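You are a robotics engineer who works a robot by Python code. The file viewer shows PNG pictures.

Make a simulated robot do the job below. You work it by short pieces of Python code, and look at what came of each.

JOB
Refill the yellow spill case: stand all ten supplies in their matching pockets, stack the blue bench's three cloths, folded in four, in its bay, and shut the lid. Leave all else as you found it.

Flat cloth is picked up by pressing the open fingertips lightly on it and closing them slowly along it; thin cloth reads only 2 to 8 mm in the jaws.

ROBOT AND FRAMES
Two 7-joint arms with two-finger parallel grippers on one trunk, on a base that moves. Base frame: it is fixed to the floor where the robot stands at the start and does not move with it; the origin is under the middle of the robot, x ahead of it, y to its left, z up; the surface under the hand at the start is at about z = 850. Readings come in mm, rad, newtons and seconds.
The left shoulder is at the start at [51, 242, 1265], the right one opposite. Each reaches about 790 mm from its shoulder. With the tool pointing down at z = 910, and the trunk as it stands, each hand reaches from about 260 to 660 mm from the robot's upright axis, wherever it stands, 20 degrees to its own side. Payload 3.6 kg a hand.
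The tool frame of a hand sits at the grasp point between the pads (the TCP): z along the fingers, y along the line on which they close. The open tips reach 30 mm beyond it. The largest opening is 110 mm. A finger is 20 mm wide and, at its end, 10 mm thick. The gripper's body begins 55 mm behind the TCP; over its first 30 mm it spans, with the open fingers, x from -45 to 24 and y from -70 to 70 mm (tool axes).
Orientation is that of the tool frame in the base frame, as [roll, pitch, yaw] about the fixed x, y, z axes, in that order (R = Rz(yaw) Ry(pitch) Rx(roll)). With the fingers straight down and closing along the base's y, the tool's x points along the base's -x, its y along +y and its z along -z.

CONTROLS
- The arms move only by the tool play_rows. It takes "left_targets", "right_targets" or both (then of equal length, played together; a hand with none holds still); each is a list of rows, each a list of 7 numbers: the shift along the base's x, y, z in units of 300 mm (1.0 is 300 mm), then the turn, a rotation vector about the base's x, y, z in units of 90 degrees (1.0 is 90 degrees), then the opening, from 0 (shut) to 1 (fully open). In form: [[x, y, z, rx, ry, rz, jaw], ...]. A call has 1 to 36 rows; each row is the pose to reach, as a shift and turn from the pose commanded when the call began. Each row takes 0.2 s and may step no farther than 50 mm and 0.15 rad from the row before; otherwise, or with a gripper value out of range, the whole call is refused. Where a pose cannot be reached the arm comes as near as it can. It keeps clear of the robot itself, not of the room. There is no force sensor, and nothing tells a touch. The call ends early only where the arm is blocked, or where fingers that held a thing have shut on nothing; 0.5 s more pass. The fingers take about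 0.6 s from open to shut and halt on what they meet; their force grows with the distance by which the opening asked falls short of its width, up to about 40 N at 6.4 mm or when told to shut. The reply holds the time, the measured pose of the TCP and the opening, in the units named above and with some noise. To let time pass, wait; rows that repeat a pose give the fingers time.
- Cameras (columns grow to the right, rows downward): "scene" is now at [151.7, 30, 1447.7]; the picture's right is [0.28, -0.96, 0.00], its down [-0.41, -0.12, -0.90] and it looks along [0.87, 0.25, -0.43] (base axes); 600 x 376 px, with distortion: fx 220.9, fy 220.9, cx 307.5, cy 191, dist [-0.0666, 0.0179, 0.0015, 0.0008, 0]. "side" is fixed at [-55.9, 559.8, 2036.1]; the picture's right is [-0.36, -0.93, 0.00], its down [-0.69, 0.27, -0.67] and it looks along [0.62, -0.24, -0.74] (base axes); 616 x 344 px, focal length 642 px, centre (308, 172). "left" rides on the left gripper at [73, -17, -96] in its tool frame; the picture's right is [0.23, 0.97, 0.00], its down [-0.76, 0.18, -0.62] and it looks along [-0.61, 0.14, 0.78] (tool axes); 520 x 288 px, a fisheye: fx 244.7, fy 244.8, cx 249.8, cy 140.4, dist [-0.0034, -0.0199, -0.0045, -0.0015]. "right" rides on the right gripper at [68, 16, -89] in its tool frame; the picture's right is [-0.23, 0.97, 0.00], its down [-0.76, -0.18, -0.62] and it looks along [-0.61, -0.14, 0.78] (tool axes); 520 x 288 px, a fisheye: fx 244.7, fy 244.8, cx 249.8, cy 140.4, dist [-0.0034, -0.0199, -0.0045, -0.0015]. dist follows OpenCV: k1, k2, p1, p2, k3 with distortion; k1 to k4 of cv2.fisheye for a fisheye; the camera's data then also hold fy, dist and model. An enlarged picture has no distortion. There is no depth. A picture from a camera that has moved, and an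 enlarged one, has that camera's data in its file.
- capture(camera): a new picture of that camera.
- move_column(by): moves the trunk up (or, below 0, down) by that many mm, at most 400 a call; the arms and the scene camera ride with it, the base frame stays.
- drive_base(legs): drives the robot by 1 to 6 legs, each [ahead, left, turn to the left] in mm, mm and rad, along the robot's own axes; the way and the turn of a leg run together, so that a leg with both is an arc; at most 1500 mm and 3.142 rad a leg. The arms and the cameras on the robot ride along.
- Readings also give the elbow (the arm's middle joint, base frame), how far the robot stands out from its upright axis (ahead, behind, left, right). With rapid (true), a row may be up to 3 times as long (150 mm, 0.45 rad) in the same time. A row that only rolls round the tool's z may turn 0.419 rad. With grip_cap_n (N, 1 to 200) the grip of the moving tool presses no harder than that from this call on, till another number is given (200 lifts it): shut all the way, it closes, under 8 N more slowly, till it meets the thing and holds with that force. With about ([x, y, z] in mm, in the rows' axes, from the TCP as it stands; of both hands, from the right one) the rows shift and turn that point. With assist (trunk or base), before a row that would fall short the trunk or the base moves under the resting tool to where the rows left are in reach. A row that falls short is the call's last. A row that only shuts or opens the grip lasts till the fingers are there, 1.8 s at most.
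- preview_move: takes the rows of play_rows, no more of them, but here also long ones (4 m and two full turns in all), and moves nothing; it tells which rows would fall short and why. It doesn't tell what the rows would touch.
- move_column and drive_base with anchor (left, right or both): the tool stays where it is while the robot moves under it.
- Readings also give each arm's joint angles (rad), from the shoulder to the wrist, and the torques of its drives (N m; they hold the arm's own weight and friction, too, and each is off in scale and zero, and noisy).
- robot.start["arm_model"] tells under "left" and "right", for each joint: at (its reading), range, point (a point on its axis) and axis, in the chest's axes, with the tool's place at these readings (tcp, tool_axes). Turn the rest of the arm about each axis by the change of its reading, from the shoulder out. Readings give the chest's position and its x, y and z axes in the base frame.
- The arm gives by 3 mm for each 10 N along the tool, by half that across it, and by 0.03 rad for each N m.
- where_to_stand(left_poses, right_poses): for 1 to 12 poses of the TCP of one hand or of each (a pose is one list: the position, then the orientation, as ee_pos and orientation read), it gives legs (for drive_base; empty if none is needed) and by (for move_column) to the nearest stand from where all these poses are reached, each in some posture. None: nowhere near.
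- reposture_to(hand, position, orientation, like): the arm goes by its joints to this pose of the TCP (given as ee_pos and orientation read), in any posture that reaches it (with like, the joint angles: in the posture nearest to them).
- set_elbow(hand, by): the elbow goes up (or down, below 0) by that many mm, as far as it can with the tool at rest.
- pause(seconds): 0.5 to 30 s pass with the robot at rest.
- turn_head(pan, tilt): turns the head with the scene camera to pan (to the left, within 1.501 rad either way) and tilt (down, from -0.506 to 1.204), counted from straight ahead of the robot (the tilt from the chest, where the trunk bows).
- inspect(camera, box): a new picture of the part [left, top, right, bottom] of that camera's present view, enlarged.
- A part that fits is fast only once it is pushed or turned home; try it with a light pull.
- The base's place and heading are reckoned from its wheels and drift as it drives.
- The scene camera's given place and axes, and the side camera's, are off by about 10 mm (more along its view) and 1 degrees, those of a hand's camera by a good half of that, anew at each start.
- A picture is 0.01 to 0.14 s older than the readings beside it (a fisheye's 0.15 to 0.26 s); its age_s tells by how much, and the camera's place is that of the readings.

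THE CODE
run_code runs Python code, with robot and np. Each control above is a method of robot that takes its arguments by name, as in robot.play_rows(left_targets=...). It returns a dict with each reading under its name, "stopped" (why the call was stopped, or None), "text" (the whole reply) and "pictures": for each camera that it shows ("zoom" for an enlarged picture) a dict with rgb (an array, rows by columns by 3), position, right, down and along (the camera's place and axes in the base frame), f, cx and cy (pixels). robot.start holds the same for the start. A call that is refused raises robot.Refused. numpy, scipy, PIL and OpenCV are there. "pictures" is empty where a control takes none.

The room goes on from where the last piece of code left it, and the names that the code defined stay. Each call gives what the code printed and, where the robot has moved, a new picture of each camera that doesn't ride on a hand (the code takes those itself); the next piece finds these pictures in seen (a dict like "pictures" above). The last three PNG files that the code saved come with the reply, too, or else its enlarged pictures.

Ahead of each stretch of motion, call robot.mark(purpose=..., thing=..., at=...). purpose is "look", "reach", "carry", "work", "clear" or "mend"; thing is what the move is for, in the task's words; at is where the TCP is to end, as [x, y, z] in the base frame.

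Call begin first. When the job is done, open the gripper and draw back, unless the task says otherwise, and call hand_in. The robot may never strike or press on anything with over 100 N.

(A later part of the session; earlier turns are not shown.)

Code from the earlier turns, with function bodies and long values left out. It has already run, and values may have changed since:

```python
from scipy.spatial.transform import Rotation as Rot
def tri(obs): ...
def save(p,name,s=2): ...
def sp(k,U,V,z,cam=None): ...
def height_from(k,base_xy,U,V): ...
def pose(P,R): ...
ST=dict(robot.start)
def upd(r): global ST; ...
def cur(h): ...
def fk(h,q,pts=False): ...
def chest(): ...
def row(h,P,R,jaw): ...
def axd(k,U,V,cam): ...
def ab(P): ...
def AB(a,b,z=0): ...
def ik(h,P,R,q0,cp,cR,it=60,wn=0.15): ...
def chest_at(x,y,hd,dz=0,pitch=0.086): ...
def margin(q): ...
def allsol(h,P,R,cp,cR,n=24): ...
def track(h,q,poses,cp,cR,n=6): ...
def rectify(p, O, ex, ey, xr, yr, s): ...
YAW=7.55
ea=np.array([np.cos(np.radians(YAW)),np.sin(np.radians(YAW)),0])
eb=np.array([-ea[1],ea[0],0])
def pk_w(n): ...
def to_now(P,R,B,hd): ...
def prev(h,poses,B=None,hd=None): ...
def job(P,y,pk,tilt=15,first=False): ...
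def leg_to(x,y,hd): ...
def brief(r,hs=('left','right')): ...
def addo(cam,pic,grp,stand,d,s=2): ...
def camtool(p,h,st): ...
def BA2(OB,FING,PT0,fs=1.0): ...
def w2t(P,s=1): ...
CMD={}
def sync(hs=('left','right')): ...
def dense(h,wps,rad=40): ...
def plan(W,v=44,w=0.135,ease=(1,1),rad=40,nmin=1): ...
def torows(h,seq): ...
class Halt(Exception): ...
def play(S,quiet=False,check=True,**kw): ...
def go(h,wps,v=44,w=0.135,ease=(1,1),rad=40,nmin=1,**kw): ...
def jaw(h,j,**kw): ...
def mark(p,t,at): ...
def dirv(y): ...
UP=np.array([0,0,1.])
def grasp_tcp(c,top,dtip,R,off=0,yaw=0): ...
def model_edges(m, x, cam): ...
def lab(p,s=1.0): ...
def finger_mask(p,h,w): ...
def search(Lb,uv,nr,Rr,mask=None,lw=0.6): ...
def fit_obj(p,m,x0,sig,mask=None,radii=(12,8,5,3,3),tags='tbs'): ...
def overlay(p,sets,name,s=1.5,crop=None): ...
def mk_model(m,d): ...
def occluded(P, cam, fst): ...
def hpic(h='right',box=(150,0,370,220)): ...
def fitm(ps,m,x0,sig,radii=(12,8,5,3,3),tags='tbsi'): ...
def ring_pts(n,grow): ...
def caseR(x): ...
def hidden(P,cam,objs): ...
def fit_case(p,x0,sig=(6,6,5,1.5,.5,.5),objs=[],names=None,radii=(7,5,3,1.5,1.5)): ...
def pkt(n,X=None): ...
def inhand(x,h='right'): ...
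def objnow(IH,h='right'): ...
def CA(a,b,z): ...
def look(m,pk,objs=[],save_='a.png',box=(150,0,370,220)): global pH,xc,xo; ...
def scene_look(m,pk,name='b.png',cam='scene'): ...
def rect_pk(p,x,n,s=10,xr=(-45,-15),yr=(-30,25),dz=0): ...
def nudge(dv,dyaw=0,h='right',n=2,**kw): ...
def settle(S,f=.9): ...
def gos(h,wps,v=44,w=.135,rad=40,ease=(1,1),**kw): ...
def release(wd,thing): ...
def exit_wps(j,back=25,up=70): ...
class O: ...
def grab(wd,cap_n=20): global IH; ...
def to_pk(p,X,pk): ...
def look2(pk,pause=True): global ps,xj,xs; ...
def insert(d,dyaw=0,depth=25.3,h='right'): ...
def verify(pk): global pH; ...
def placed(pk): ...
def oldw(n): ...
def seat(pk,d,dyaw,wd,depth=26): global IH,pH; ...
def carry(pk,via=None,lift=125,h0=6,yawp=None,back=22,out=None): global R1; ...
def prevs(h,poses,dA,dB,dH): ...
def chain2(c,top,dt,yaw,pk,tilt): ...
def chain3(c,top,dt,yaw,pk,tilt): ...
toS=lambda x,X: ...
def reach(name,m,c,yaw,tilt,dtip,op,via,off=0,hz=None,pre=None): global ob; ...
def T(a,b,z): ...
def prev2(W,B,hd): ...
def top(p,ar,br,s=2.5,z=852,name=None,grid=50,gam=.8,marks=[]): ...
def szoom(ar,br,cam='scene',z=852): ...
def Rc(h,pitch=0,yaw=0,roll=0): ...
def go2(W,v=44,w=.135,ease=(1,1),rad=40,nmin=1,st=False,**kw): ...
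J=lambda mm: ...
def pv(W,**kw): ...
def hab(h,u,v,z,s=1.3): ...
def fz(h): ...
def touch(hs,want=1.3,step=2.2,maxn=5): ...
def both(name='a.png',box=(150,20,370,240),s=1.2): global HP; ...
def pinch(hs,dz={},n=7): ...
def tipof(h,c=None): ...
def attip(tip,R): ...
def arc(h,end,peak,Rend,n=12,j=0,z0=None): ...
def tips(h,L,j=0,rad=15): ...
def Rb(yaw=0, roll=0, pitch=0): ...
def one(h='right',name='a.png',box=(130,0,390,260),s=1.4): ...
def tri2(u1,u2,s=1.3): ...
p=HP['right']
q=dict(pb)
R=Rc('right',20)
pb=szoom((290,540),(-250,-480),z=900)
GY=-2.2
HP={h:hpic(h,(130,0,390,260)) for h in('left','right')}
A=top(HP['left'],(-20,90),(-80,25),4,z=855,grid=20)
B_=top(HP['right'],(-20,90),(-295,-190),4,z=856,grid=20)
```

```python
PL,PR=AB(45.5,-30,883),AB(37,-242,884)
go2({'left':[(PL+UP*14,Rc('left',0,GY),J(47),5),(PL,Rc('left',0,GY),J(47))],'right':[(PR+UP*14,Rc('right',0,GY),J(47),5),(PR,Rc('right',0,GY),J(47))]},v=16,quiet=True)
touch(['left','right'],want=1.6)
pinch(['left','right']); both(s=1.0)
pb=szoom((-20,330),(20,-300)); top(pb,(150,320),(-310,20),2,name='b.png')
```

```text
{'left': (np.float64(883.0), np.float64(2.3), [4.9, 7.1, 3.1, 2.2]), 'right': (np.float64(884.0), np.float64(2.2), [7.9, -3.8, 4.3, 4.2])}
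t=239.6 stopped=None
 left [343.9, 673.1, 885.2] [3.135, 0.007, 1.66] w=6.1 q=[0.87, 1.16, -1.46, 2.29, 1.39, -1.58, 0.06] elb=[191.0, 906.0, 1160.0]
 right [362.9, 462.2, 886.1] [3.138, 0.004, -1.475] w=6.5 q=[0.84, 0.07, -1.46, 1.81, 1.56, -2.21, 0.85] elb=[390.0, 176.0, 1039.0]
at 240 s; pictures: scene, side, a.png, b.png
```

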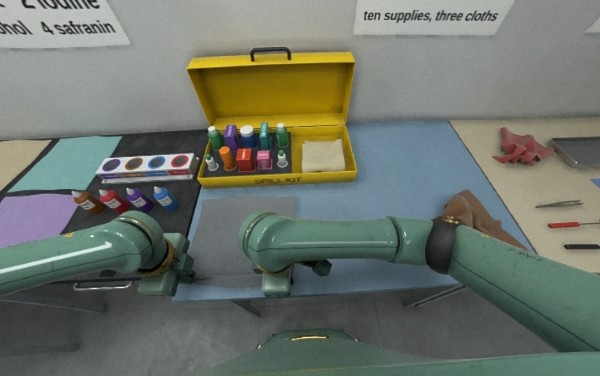

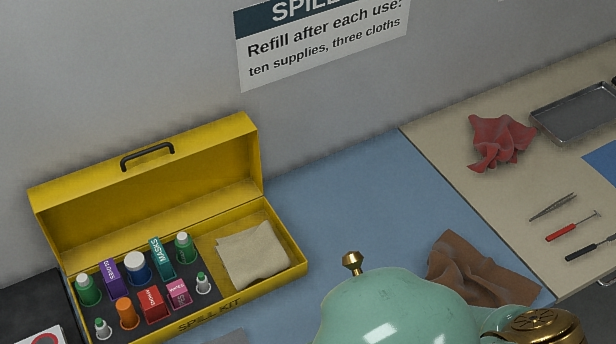

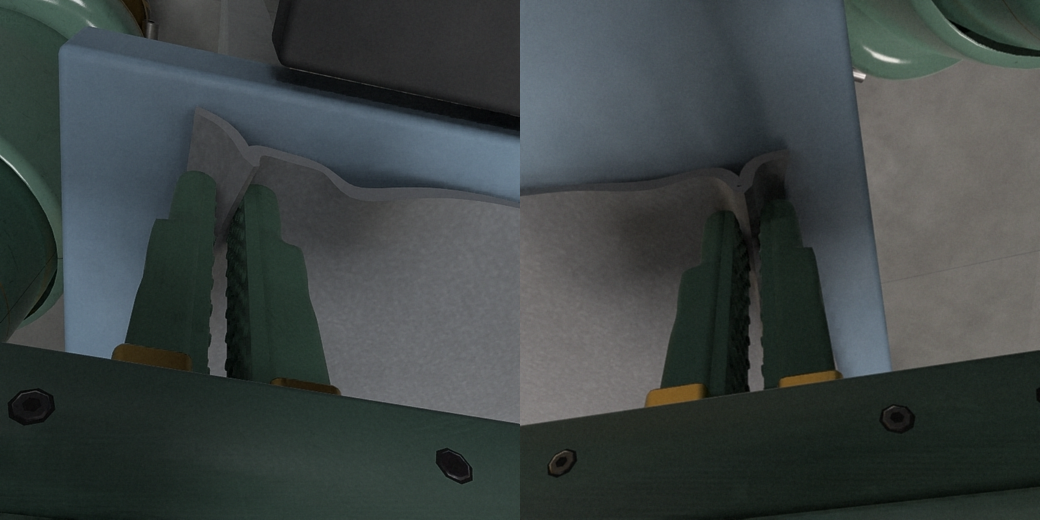

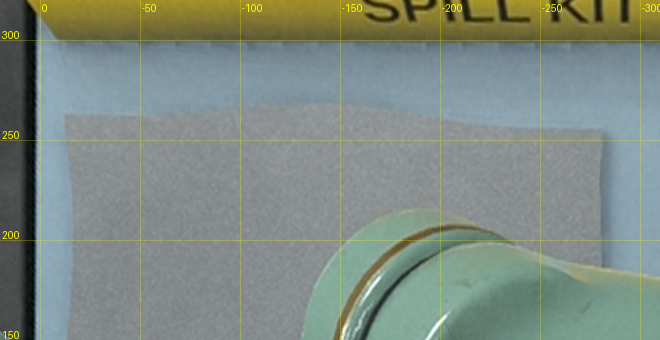

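```python
OG={'left':(209,-40,855),'right':(203.5,-252,857)}
W={h:arc(h,AB(o[0],o[1],o[2]+18),74,Rc(h,-18,GY)) for h,o in OG.items()}; print(pv(W,v=24))
mark('work','grey cloth',W['right'][-1][0])
go2(W,v=24,st=True)
pb=szoom((100,330),(20,-300)); top(pb,(100,320),(-310,20),2,name='b.png')
```

```text
(12, 'every row is in reach')
t=242.7 stopped=None
 left [517.2, 685.9, 901.6] [-2.827, 0.002, 1.665] w=5.7 q=[1.18, 0.68, -1.4, 1.38, 2.07, -1.98, -0.26] elb=[325.0, 822.0, 1149.0]
 right [538.9, 474.5, 903.9] [2.829, 0.005, -1.478] w=3.8 q=[1.06, -0.16, -1.07, 0.87, 1.78, -2.2, 0.13] elb=[424.0, 248.0, 1106.0]
at 243 s; pictures: scene, side, b.png
```

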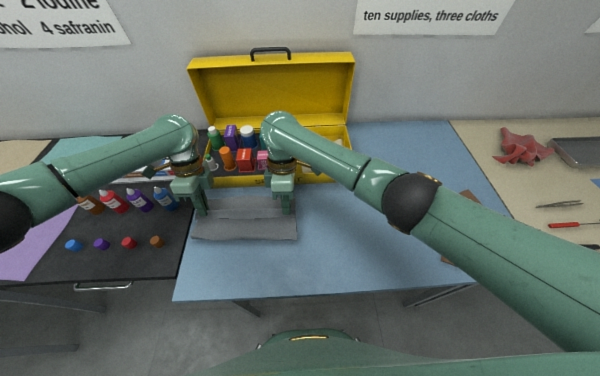

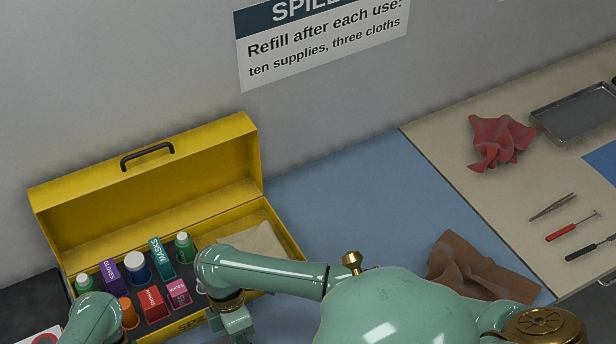

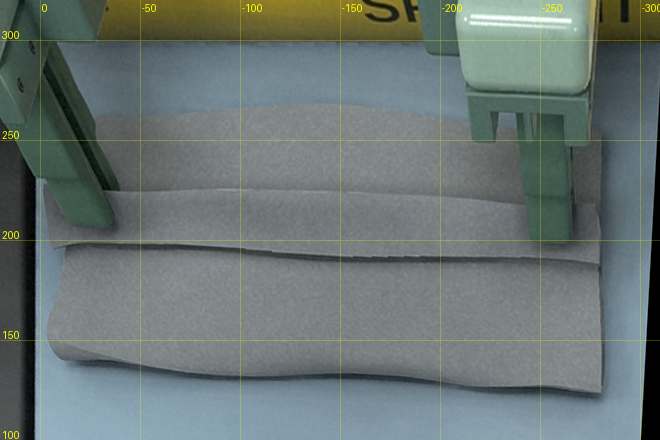

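```python
mark('clear','grey cloth',AB(215,-252,985))
def rel1(OG,yaw,p0=-18):
    return {h:[(attip(AB(o[0]+a,o[1],o[2]+z),Rc(h,p*p0/-22,yaw)),Rc(h,p*p0/-22,yaw),J(w)) for a,z,p,w in[(4,18,-21,16),(12,19,-19,34),(23,22,-15,46),(31,36,-10,50),(29,65,-6,50),(10,95,-2,50)]] for h,o in OG.items()}
play(rel1(OG,GY)); upd(robot.pause(seconds=.5))
pb=szoom((100,330),(20,-300)); top(pb,(100,320),(-310,20),2,name='b.png')
HP['left']=hpic('left',(100,0,420,260)); top(HP['left'],(100,300),(-110,20),3,z=857,grid=20,name='a.png')
```

```text
t=244.3 stopped=None
 left [518.4, 686.2, 979.8] [-3.116, 0.002, 1.665] w=49.8 q=[1.25, 0.87, -1.33, 1.78, 1.94, -1.9, -0.11] elb=[295.0, 864.0, 1184.0]
 right [540.3, 475.7, 982.0] [3.112, 0.002, -1.478] w=49.8 q=[1.13, -0.02, -1.15, 1.34, 1.81, -2.3, 0.48] elb=[445.0, 209.0, 1120.0]
at 245 s; pictures: scene, side, b.png, a.png
```

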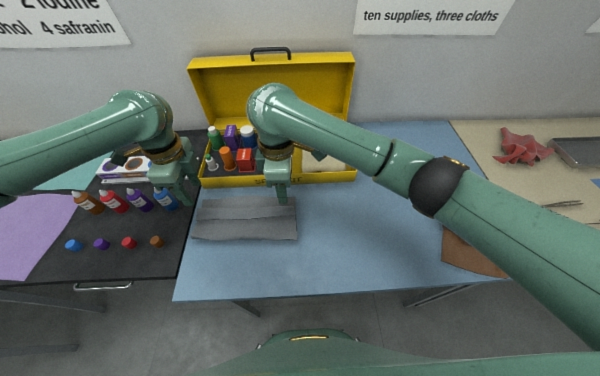

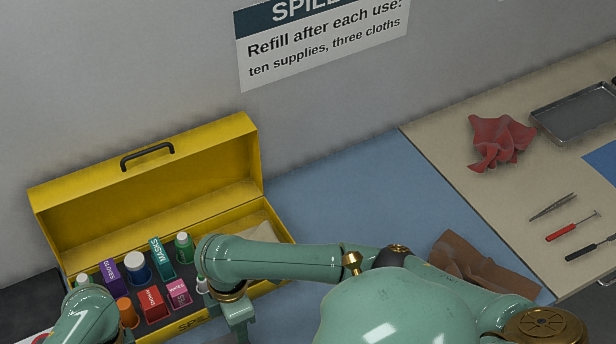

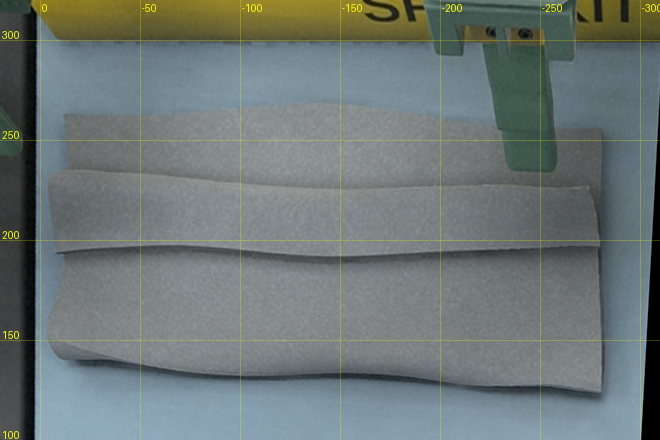

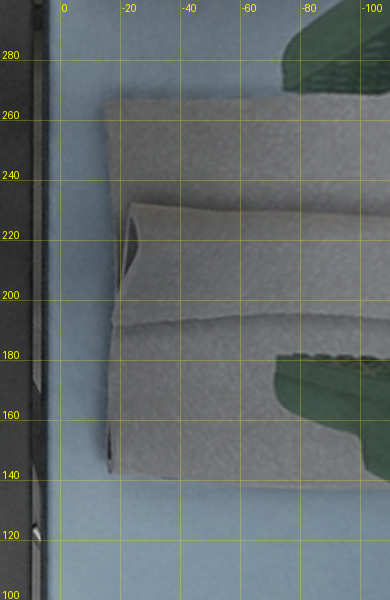

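```python
ST_={'left':(-64,891.0),'right':(-228,892.5)}; R=Rb(GY)
mark('mend','grey cloth',AB(250,-228,893))
go2({h:[(AB(185,b,945),R,J(50),20),(AB(180,b,z+10),R,J(50),5),(AB(181,b,z),R,J(50))] for h,(b,z) in ST_.items()},v=24)
go2({h:[(AB(232,b,z),R,J(50),6),(AB(250,b,z+8),R,J(50),6),(AB(252,b,z+40),R,J(50))] for h,(b,z) in ST_.items()},v=13,st=True)
upd(robot.pause(seconds=.5)); both(box=(100,0,420,240),s=1.1)
pb=szoom((100,330),(20,-300)); top(pb,(100,320),(-310,20),2,name='b.png')
```

```text
t=248.3 stopped=None
 left [483.3, 657.6, 891.9] [-3.14, -0.002, -3.051] w=49.8 q=[1.16, 0.85, -1.52, 1.83, 1.65, -1.61, 1.47] elb=[288.0, 859.0, 1157.0]
 right [503.8, 495.2, 893.6] [3.14, 0.002, -3.046] w=49.8 q=[1.03, -0.05, -1.34, 1.29, 1.55, -1.97, 1.93] elb=[425.0, 216.0, 1089.0]
t=251.1 stopped=None
 left [553.9, 667.0, 931.1] [-3.14, -0.002, -3.052] w=49.8 q=[1.27, 0.74, -1.46, 1.59, 1.8, -1.7, 1.34] elb=[324.0, 836.0, 1173.0]
 right [574.1, 503.9, 933.1] [3.138, 0.002, -3.046] w=49.8 q=[1.16, -0.15, -1.23, 0.99, 1.58, -1.96, 1.71] elb=[438.0, 247.0, 1128.0]
at 252 s; pictures: scene, side, a.png, b.png
```

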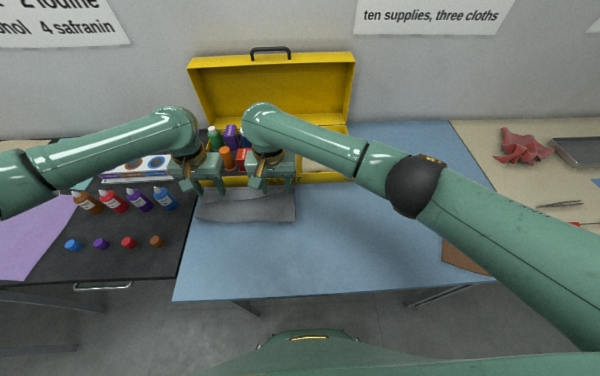

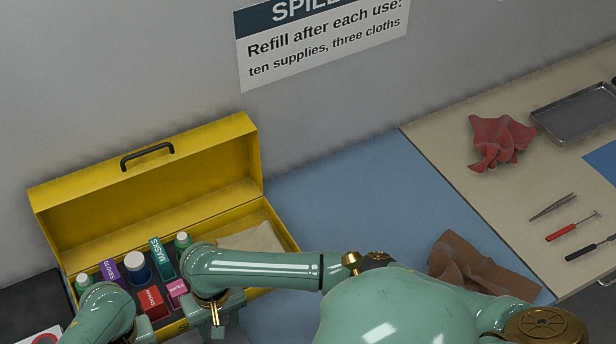

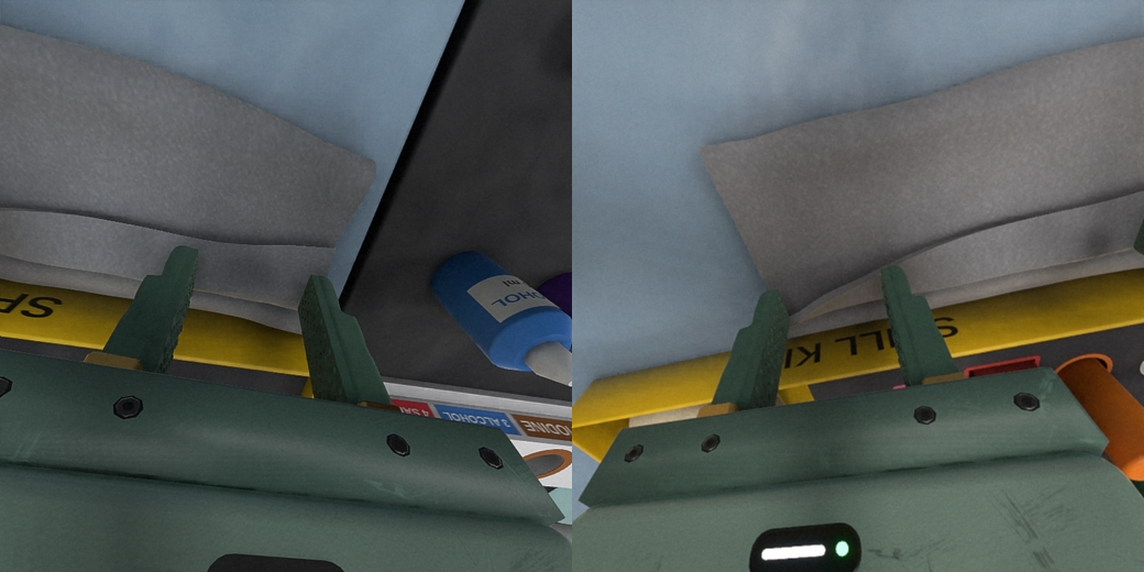

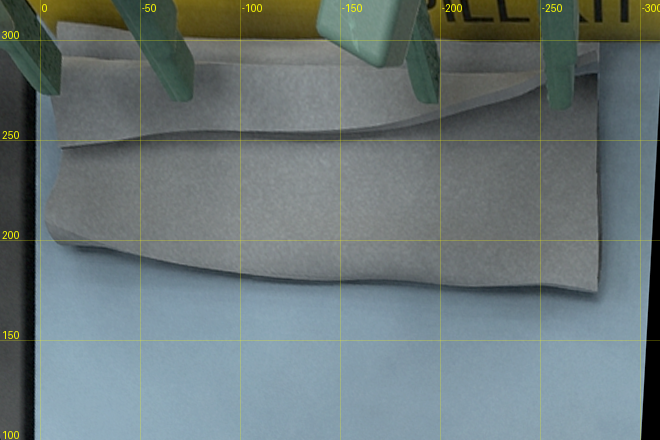

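```python
Bb=sp('scene_cl',322,222,850); Tt,e=height_from('scene_cl',Bb,283,130); print('blue bottle',ab(Bb),Tt[2].round(),e)
print('cuff edge L',[hab('left',u,v,863,1.1) for u,v in[(332,246),(250,243),(100,218),(10,210)]],'fold',[hab('left',u,v,860,1.1) for u,v in[(374,163),(200,85),(10,27)]])
print('cuff edge R',[hab('right',u-572,v,865,1.1) for u,v in[(1135,192),(1000,222),(910,260)]],'fold',[hab('right',u-572,v,860,1.1) for u,v in[(703,146),(900,103),(1135,40)]])
```

```text
blue bottle [247.   76.6] 941.0 3.327218403478878
cuff edge L [array([243.1, -20.7]), array([250.1, -65.5]), array([ 251.7, -144.5]), array([ 256.3, -189.2])] fold [array([200.8, -14. ]), array([187.5, -98.2]), array([ 184.1, -171.3])]
cuff edge R [array([252.2, -67.4]), array([ 250.7, -133.4]), array([ 260.7, -183.3])] fold [array([ 176.7, -274.9]), array([ 184.5, -179. ]), array([188.4, -82.5])]
at 252 s; pictures: none, as the robot has not moved
```

```python
CF={'left':(236,-56,890.5),'right':(243,-192,891.5)}; GY=-3
W={h:[(AB(a+4,b,935),Rc(h,3,GY+(25 if h=='left' else -25)),J(10),15),(AB(a,b,z+14),Rc(h,3,GY),J(4),5),(AB(a,b,z),Rc(h,3,GY),J(4))] for h,(a,b,z) in CF.items()}
print(pv(W,v=24)); mark('mend','grey cloth',AB(243,-192,891))
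go2(W,v=24,quiet=True); touch(['left','right'],want=1.4)
both(box=(130,0,390,240),s=1.0,name='c.png')
go2({h:[(CMD[h][0]-ea*d_,CMD[h][1],J(4))] for h,d_ in(('left',74),('right',66))},v=18)
both(box=(100,0,420,240),s=1.1)
pb=szoom((100,330),(20,-300)); top(pb,(100,320),(-310,20),2,name='b.png')
```

```text
(14, 'every row is in reach')
{'left': (np.float64(890.5), np.float64(0.5), [10.1, 3.8, 4.8, 1.8]), 'right': (np.float64(891.5), np.float64(1.5), [13.0, -5.6, 3.0, 3.3])}
{'left': (np.float64(888.3), np.float64(1.8), [9.2, 3.4, 4.6, 1.6]), 'right': (np.float64(891.5), np.float64(1.6), [13.1, -5.5, 3.5, 3.1])}
t=257.2 stopped=None
 left [463.7, 663.1, 890.0] [3.086, 0.003, 1.648] w=4.2 q=[1.03, 0.92, -1.42, 1.94, 1.53, -1.62, -0.08] elb=[261.0, 870.0, 1145.0]
 right [494.4, 530.3, 892.5] [-3.086, 0.002, -1.485] w=4.2 q=[1.04, -0.15, -1.38, 1.2, 1.47, -1.92, 0.38] elb=[416.0, 248.0, 1095.0]
at 257 s; pictures: scene, side, c.png, a.png, b.png
```

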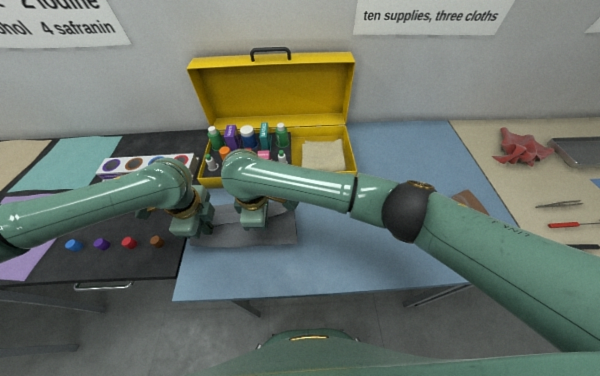

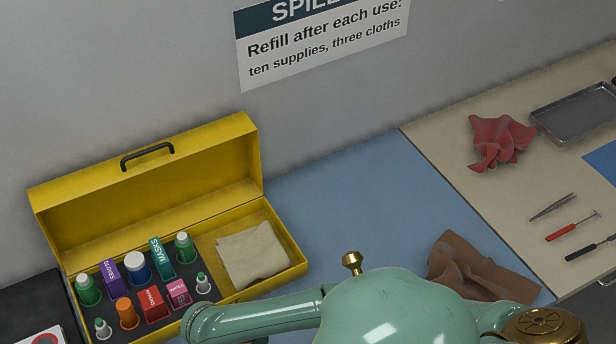

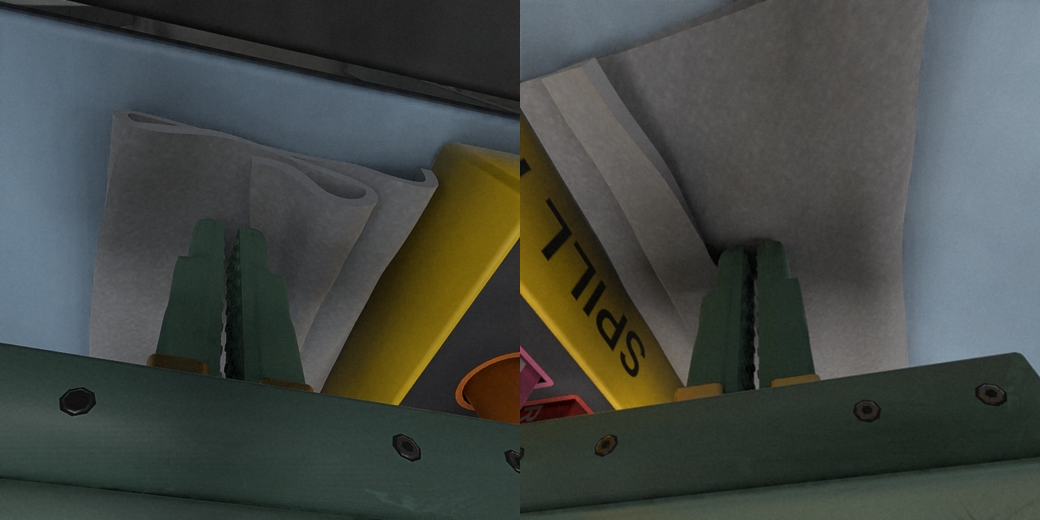

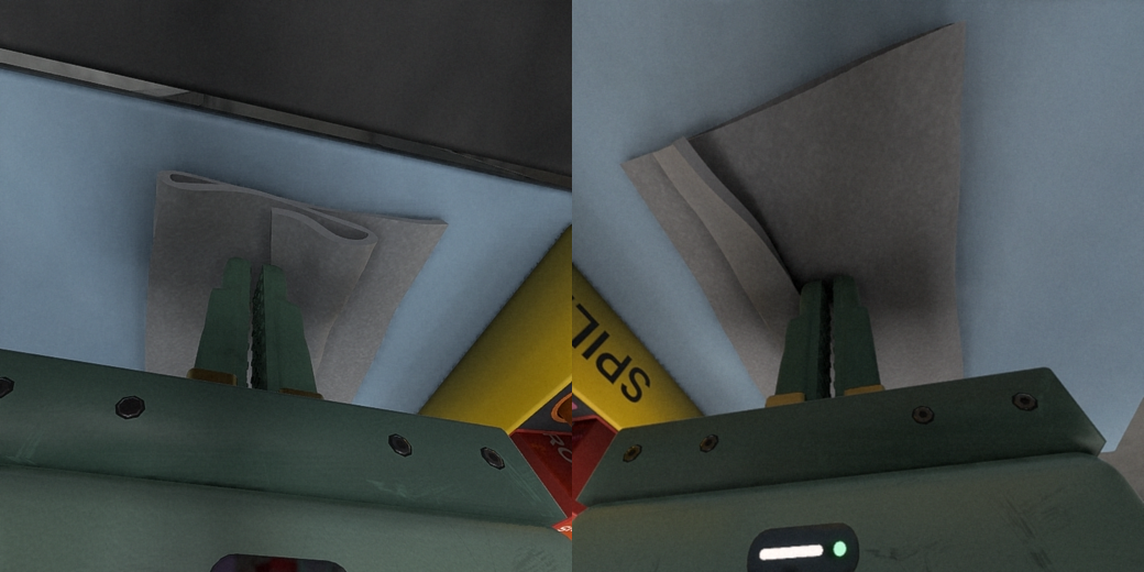

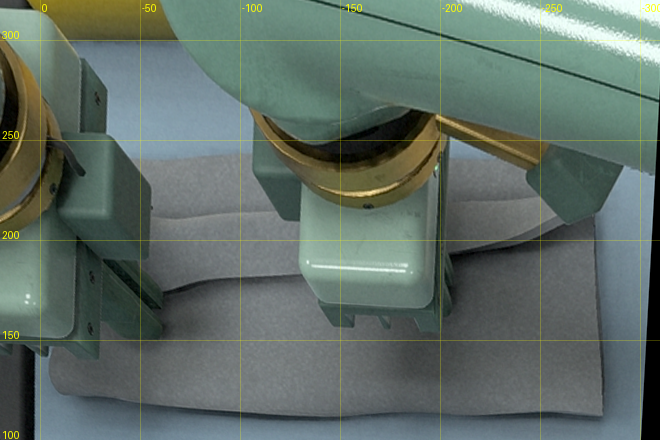

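```python
S={}
for h,zt in(('left',856.5),('right',861.0)):
    a0,b0=ab(tipof(h)); S[h]=[]
    for w,p_ in[(4,9),(13,9),(23,6.5),(34,5),(46,4.2),(58,3.7),(70,3.4),(80,3.2)]:
        R=Rc(h,p_,GY); ax=Rot.from_euler('z',YAW+GY,degrees=True).apply([np.cos(np.radians(p_)),0,np.sin(np.radians(p_))])
        tip=AB(a0,b0,zt)-dirv(YAW+GY)*7+ax*(w/2+5); S[h].append((attip(tip,R),R,J(w)))
mark('mend','grey cloth',S['right'][-1][0])
play(S); both(box=(100,0,420,240),s=1.1)
```

```text
t=259.1 stopped=None
 left [500.2, 666.1, 890.2] [3.089, -0.002, 1.646] w=79.8 q=[1.07, 0.84, -1.4, 1.8, 1.58, -1.63, -0.16] elb=[282.0, 856.0, 1143.0]
 right [532.7, 533.0, 894.3] [-3.089, 0.001, -1.492] w=80.2 q=[1.08, -0.2, -1.34, 1.02, 1.45, -1.85, 0.22] elb=[419.0, 263.0, 1109.0]
at 259 s; pictures: scene, side, a.png
```

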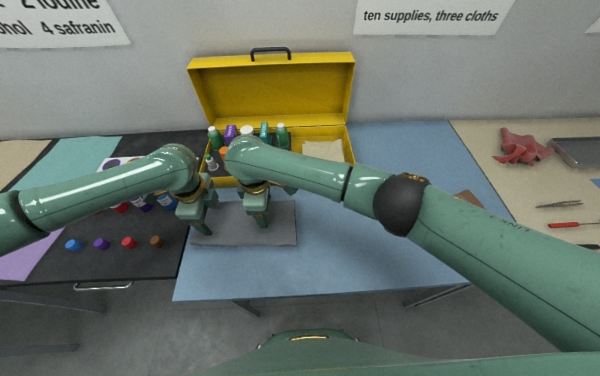

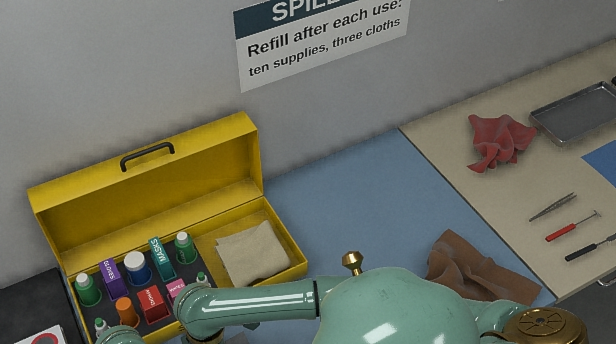

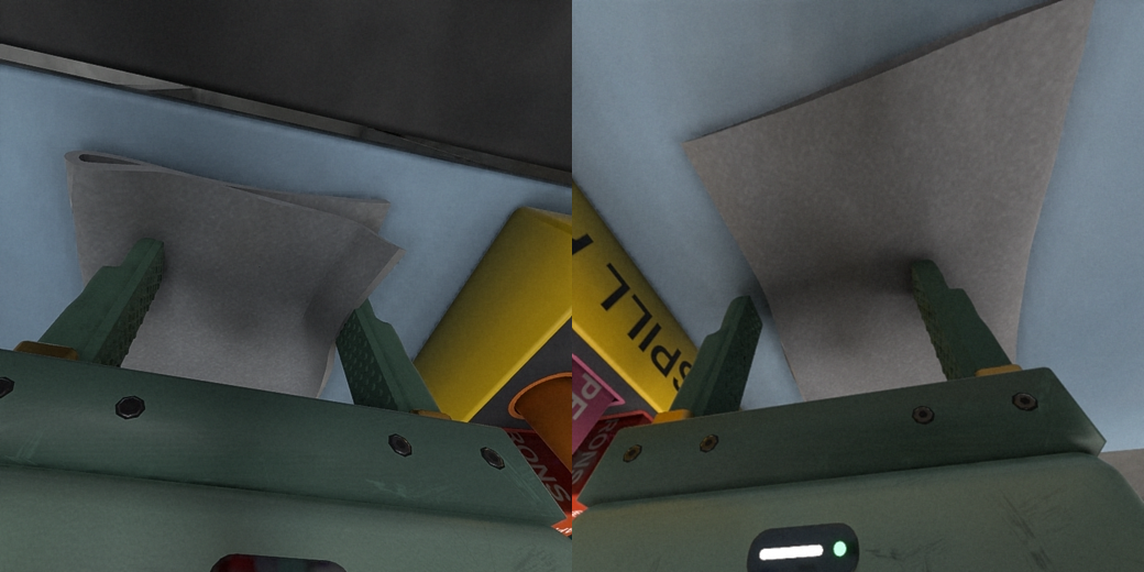

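```python
mark('reach','grey cloth',AB(180,-47,889))
PL,PR=CMD['left'][0],CMD['right'][0]
go2({'left':[(PL+UP*8+ea*3,CMD['left'][1],J(84),5),(PL+UP*42+ea*10,Rc('left',3,GY+8),J(80),20),(AB(188,-48,945),Rb(-20),J(60),15),(AB(180,-47,928),Rb(-1),J(54))],
     'right':[(PR+UP*8+ea*3,CMD['right'][1],J(84),5),(PR+UP*45+ea*6-eb*15,Rc('right',3,GY-8),J(80),20),(AB(205,-330,985),Rb(20),J(72),15),(AB(195,-400,1000),Rb(),J(70))]},v=36,st=True)
upd(robot.pause(seconds=.5))
HP['left']=hpic('left',(130,0,390,260)); top(HP['left'],(100,280),(-150,20),3,z=857,grid=20,name='a.png')
pb=szoom((100,330),(20,-300)); top(pb,(90,310),(-310,20),2,name='b.png')
```

```text
t=262.7 stopped=None
 left [479.9, 674.0, 928.4] [-3.14, 0.007, -3.03] w=53.6 q=[1.2, 0.92, -1.47, 1.91, 1.73, -1.69, 1.5] elb=[276.0, 874.0, 1174.0]
 right [540.4, 326.0, 1000.2] [3.14, 0.0, -3.005] w=70.3 q=[1.29, 0.51, -1.35, 1.82, 1.97, -2.07, 1.95] elb=[460.0, 49.0, 1167.0]
at 263 s; pictures: scene, side, a.png, b.png
```

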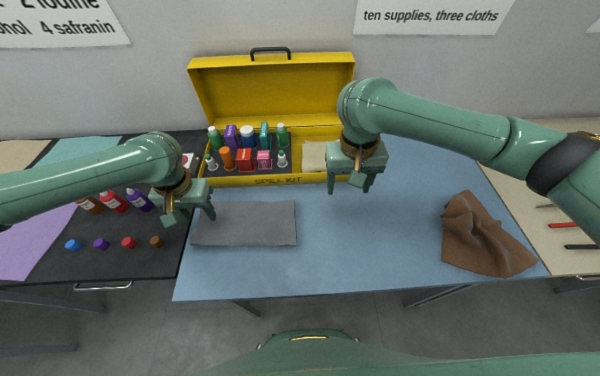

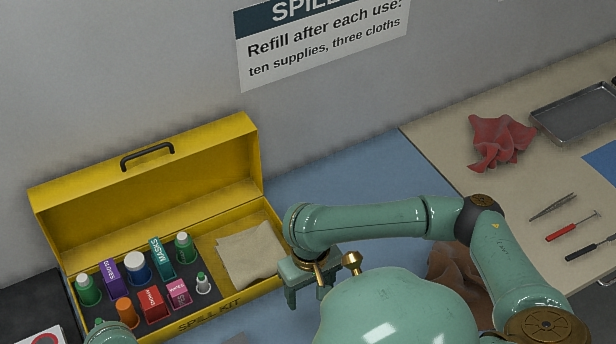

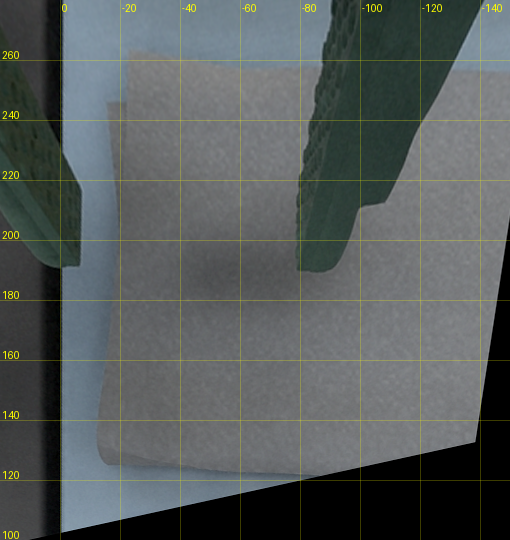

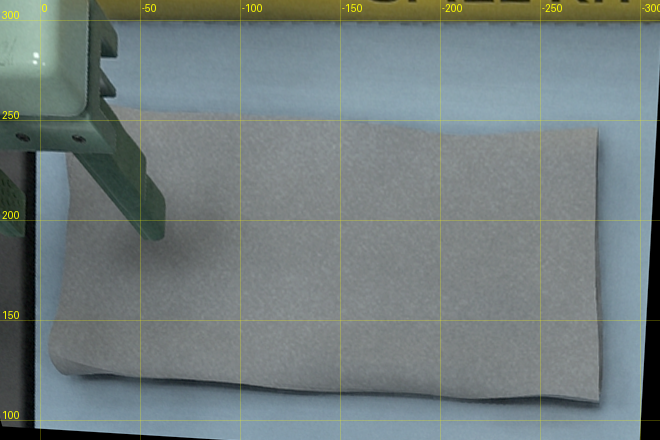

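```python
GY=-2.5; Pp=AB(190,-51,886.5); mark('reach','grey cloth',Pp)
go('left',[(Pp+UP*14,Rb(GY),J(54),5),(Pp,Rb(GY),J(54))],v=16,quiet=True)
touch(['left'],want=2.0)
pinch(['left'],n=8); one('left',box=(150,0,370,220),s=1.1)
pb=szoom((100,330),(20,-300)); top(pb,(90,310),(-310,20),2,name='b.png')
```

```text
{'left': (np.float64(886.5), np.float64(1.8), [7.6, 3.0, 4.1, 1.6])}
{'left': (np.float64(885.1), np.float64(2.8), [7.6, 3.5, 3.9, 1.7])}
t=268.4 stopped=None
 left [490.4, 671.3, 887.9] [-3.141, 0.005, -3.056] w=8.4 q=[1.12, 0.86, -1.48, 1.79, 1.64, -1.61, 1.4] elb=[283.0, 860.0, 1153.0]
at 268 s; pictures: scene, side, a.png, b.png
```

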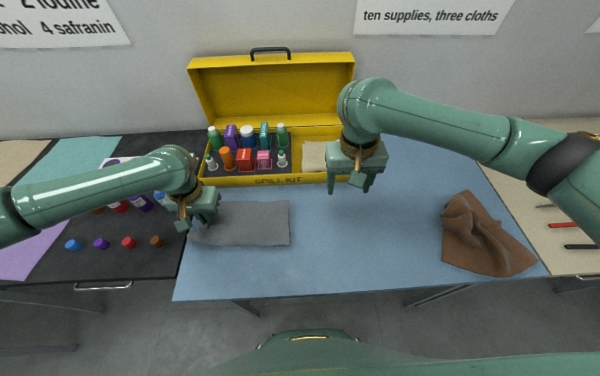

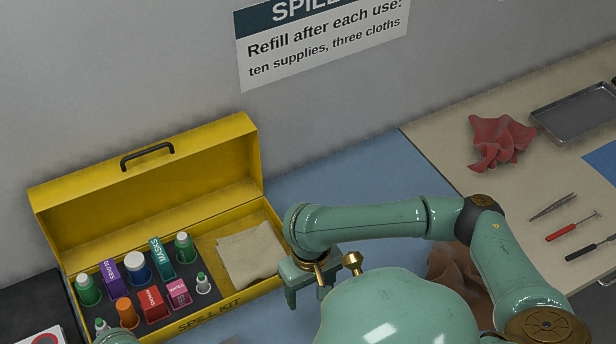

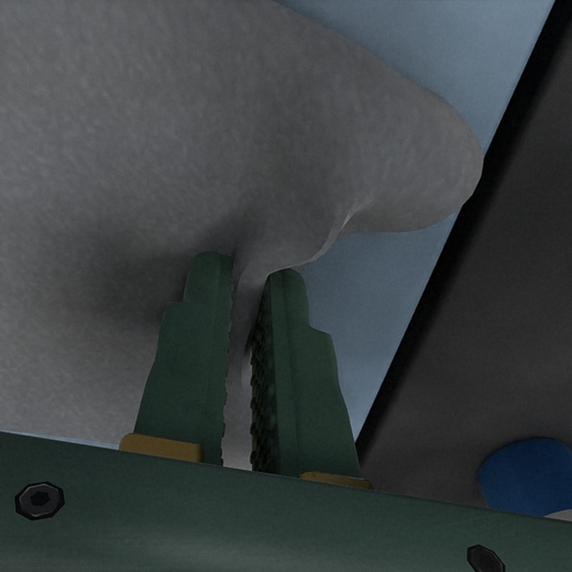

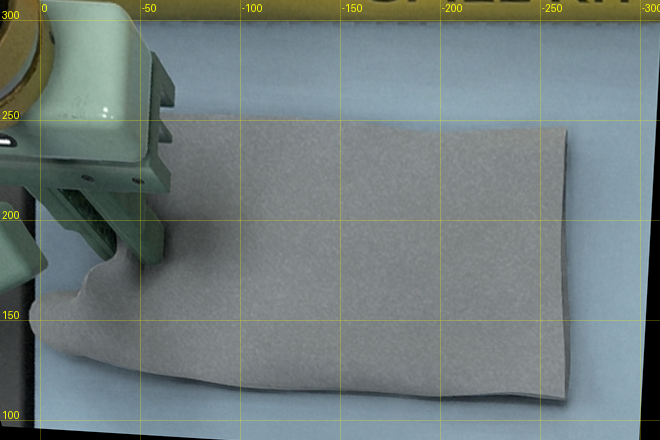

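```python
A2=arc('left',AB(181,-202,858+22),72,Rb(GY,35))
PR,RR,jR=CMD['right']; W={'left':A2,'right':[(PR-eb*120*min(1,(k+1)/9),RR,jR,0) for k in range(12)]}
print(pv(W,v=24)); mark('work','grey cloth',A2[-1][0])
go2(W,v=24,st=True); one('left',box=(110,0,410,260),s=1.1)
pb=szoom((100,300),(-80,-320)); top(pb,(90,290),(-320,-80),2.5,name='b.png')
```

```text
(12, 'every row is in reach')
t=271.4 stopped=None
 left [503.1, 503.5, 904.7] [2.532, -0.004, -3.057] w=7.6 q=[1.4, 0.04, -1.92, 1.38, 2.06, -2.23, 2.19] elb=[415.0, 642.0, 1176.0]
 right [556.2, 206.8, 1000.9] [3.136, 0.0, -3.007] w=70.3 q=[1.21, 0.84, -1.24, 1.92, 1.97, -2.03, 1.69] elb=[412.0, -45.0, 1174.0]
at 271 s; pictures: scene, side, a.png, b.png
```

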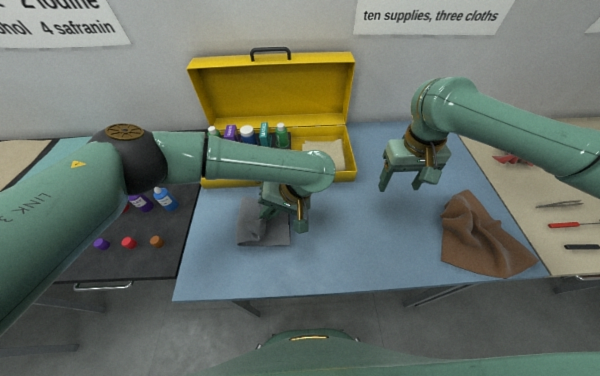

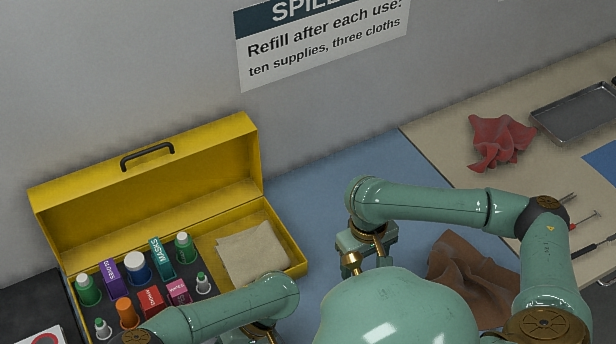

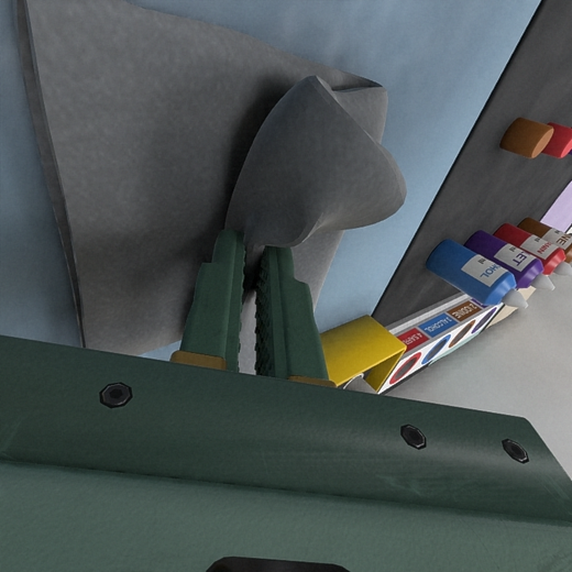

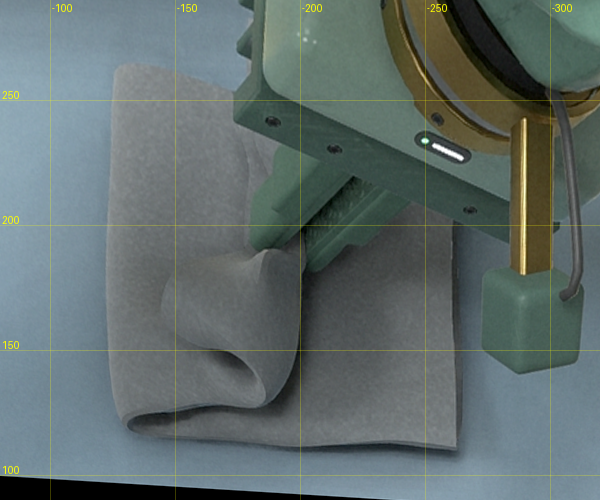

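```python
mark('clear','grey cloth',AB(181,-230,985))
S={'left':[(attip(AB(181,b,858+z),Rb(GY,r_)),Rb(GY,r_),J(w)) for b,z,r_,w in[(-206,26,41,0),(-211,29,46,0),(-214,31,45,18),(-222,37,41,36),(-235,42,34,52),(-246,54,27,56),(-243,80,19,58),(-222,105,11,60)]]}
play(S); upd(robot.pause(seconds=.5)); one('left',box=(110,0,410,260),s=1.1)
pb=szoom((100,300),(-80,-320)); top(pb,(90,290),(-320,-80),2.5,name='b.png')
```

```text
t=274.2 stopped=None
 left [503.5, 495.7, 992.2] [2.95, 0.003, -3.058] w=60.4 q=[1.48, 0.32, -1.63, 1.75, 2.04, -2.06, 2.09] elb=[404.0, 729.0, 1208.0]
at 275 s; pictures: scene, side, a.png, b.png
```

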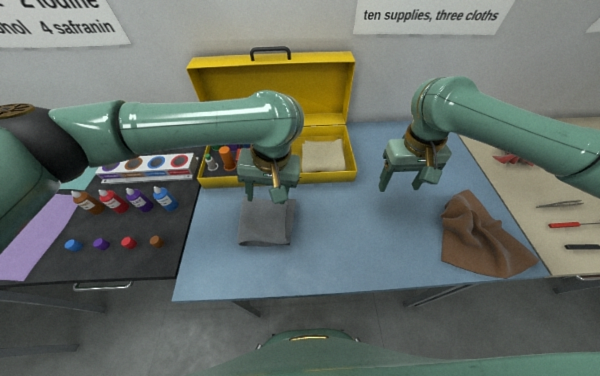

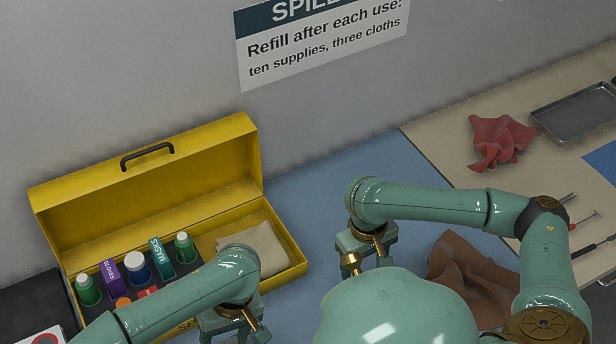

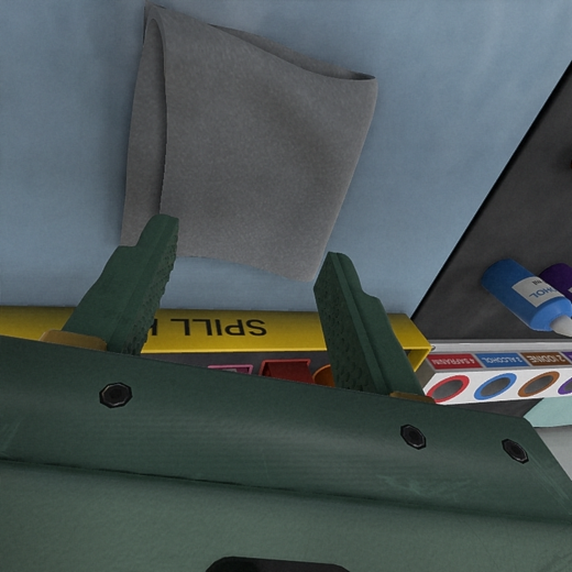

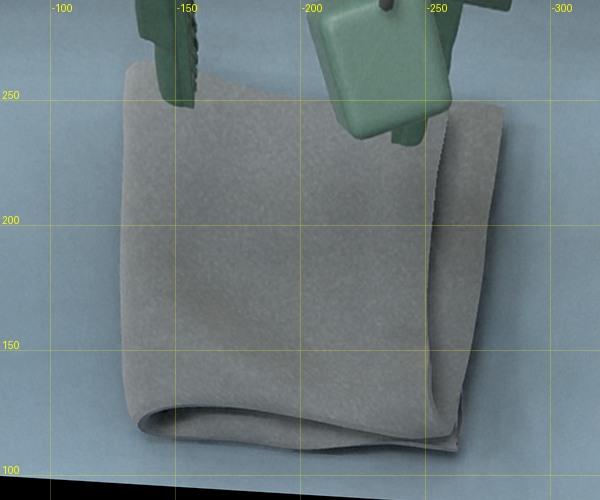

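```python
print([hab('left',u,v,z,1.1) for u,v,z in[(358,165,864),(376,80,862),(314,281,864),(146,4,857),(122,240,862)]])
Pp=AB(188,-181,891); mark('reach','grey cloth',Pp)
go('left',[(AB(187,-190,950),Rb(-1),J(70),20),(Pp+UP*16,Rb(-1),J(70),5),(Pp,Rb(-1),J(70))],v=26,quiet=True)
touch(['left'],want=2.6,step=2.5); one('left',box=(130,0,390,240),s=1.1)
```

```text
[array([ 163.3, -132.6]), array([ 116.8, -139.3]), array([ 257.8, -134.6]), array([ 108.7, -266.9]), array([ 233.8, -283.8])]
{'left': (np.float64(891.0), np.float64(2.7), [8.2, 1.7, 3.8, 1.6])}
at 276 s; pictures: scene, side, a.png
```

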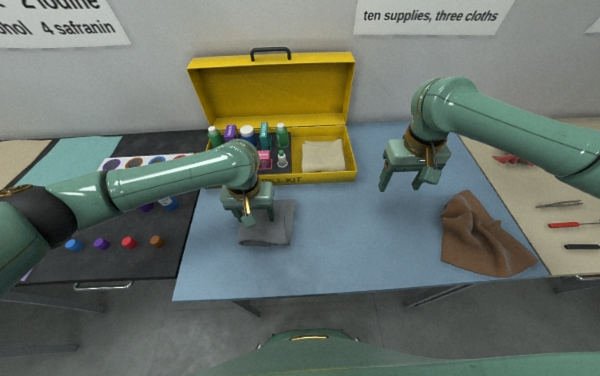

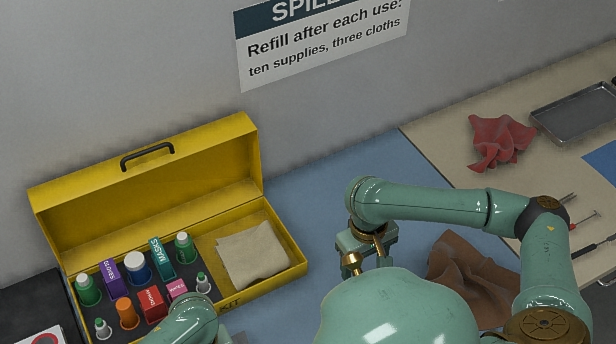

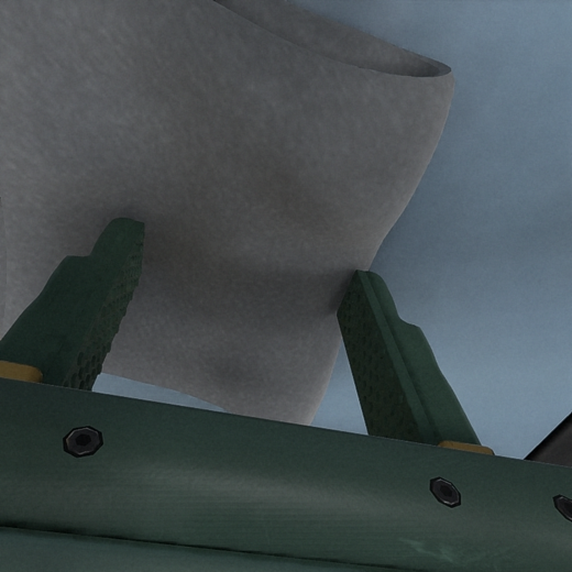

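```python
pinch(['left'],n=9); one('left',box=(130,0,390,240),s=1.0)
pb=szoom((-20,290),(-640,-920)); top(pb,(-20,290),(-910,-640),2.5,name='b.png',z=853)
for a0,b0 in[(-215,-680),(-235,-680),(-225,-640)]:
    B=AB(a0,b0,0)
    print(a0,b0,'bay',prev2({'left':[(AB(200,-560,1020),Rb()),(attip(AB(410,-430,975),Rb(0,0,14)),Rb(0,0,14)),(attip(AB(410,-345,882),Rb(0,0,14)),Rb(0,0,14))]},B,YAW)[:120])
    print('   brown',prev2({'left':[(AB(150,-620,1000),Rc('left')),(AB(42,-722,885),Rc('left',0,-20)),(AB(200,-600,1170),Rc('left')),(AB(60,-600,980),Rc('left')),(AB(160,-600,900),Rc('left',-40))],
        'right':[(AB(150,-900,1000),Rc('right')),(AB(62,-850,885),Rc('right',0,20)),(AB(200,-820,1170),Rc('right')),(AB(60,-820,980),Rc('right')),(AB(160,-820,900),Rc('right',-40))]},B,YAW))
```

```text
t=279.5 stopped=None
 left [505.0, 541.8, 894.7] [-3.14, 0.007, -3.032] w=18.2 q=[1.14, 0.52, -1.48, 1.73, 1.64, -1.77, 1.74] elb=[346.0, 782.0, 1127.0]
-215 -680 bay every row is in reach
   brown every row is in reach
-235 -680 bay every row is in reach
   brown every row is in reach
-225 -640 bay every row is in reach
   brown every row is in reach
at 280 s; pictures: scene, side, a.png, b.png
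```

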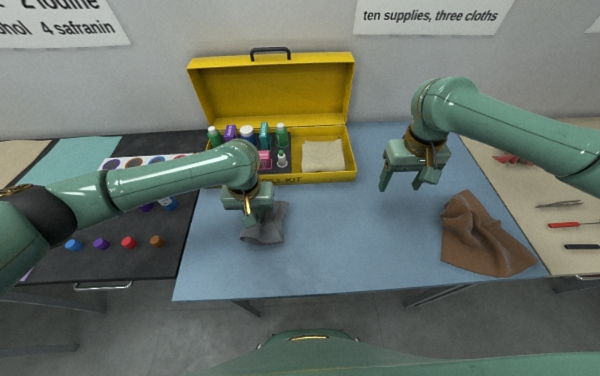

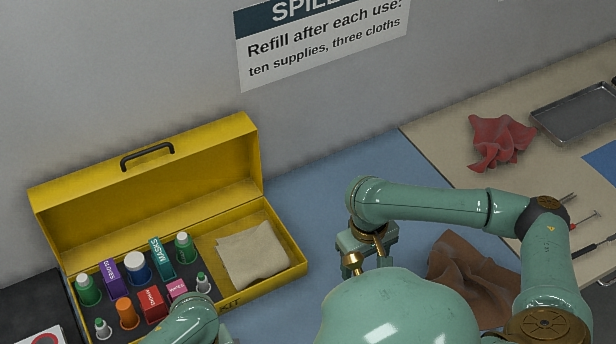

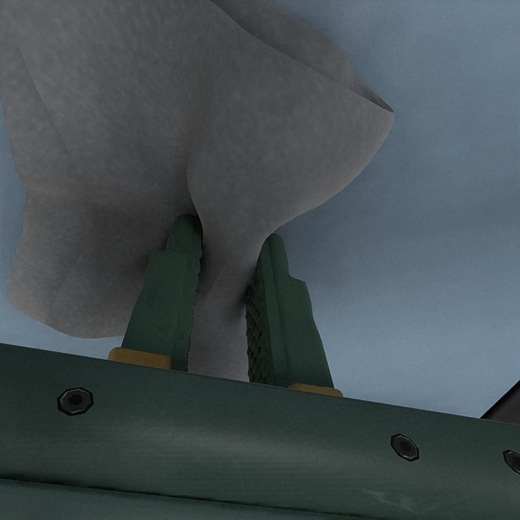

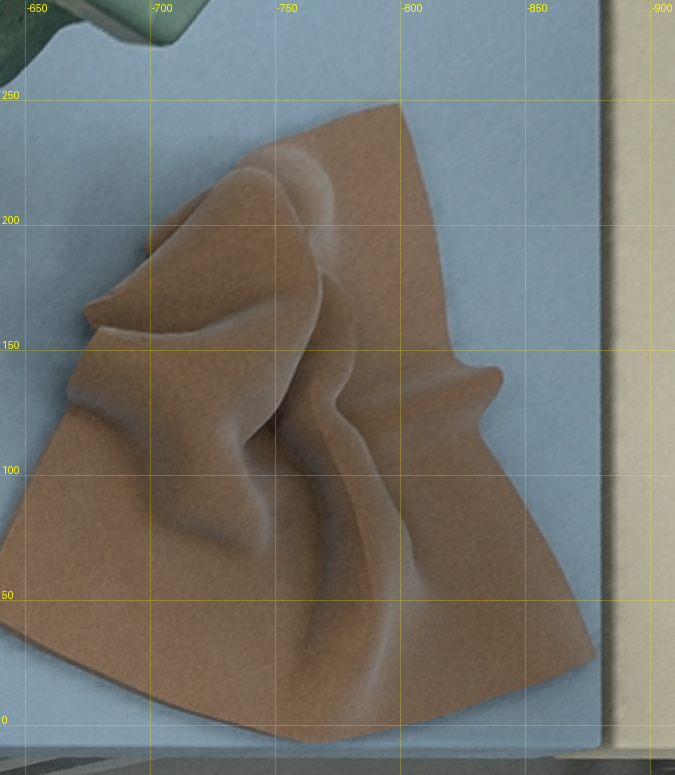

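```python
mark('carry','grey cloth',AB(410,-350,915))
t0=tipof('left'); R=CMD['left'][1]
go2({'left':[(attip(t0+UP*70,R),R,0,30),(attip(AB(235,-110,1000),Rb(0,0,8)),Rb(0,0,8),0)]},v=36)
B=AB(-220,-690,0); x,y,th=ST['robot x, y, heading']; print(ab([x,y]))
r=brief(robot.drive_base(legs=[leg_to(B[0],B[1],YAW)])); print(r['robot x, y, heading'],ab(r['robot x, y, heading']))
js={h:CMD[h][2] for h in CMD}; sync()
for h in js: CMD[h]=(CMD[h][0],CMD[h][1],js[h])
one('left',box=(60,0,460,260),s=1.2)
pb=szoom((-20,530),(-250,-900)); top(pb,(-20,540),(-910,-240),1.4,name='b.png',z=852)
```

```text
t=282.0 stopped=None
 left [538.5, 618.6, 1030.2] [3.137, 0.143, -3.014] w=17.5 q=[1.4, 0.75, -1.4, 1.9, 1.88, -1.91, 1.74] elb=[331.0, 840.0, 1207.0]
[-238.1 -296.9]
t=285.1 stopped=None
 left [604.2, 234.7, 1029.6] [3.14, 0.142, -3.02] w=17.5 q=[1.4, 0.75, -1.4, 1.9, 1.88, -1.91, 1.73] elb=[398.0, 459.0, 1207.0]
 right [620.8, -176.7, 1000.2] [-3.14, 0.0, -3.011] w=70.3 q=[1.21, 0.83, -1.25, 1.92, 1.97, -2.04, 1.7] elb=[476.0, -427.0, 1175.0]
[163.3, -4.1, 0.123] [-222.7 -677.7]
at 286 s; pictures: scene, side, a.png, b.png
```

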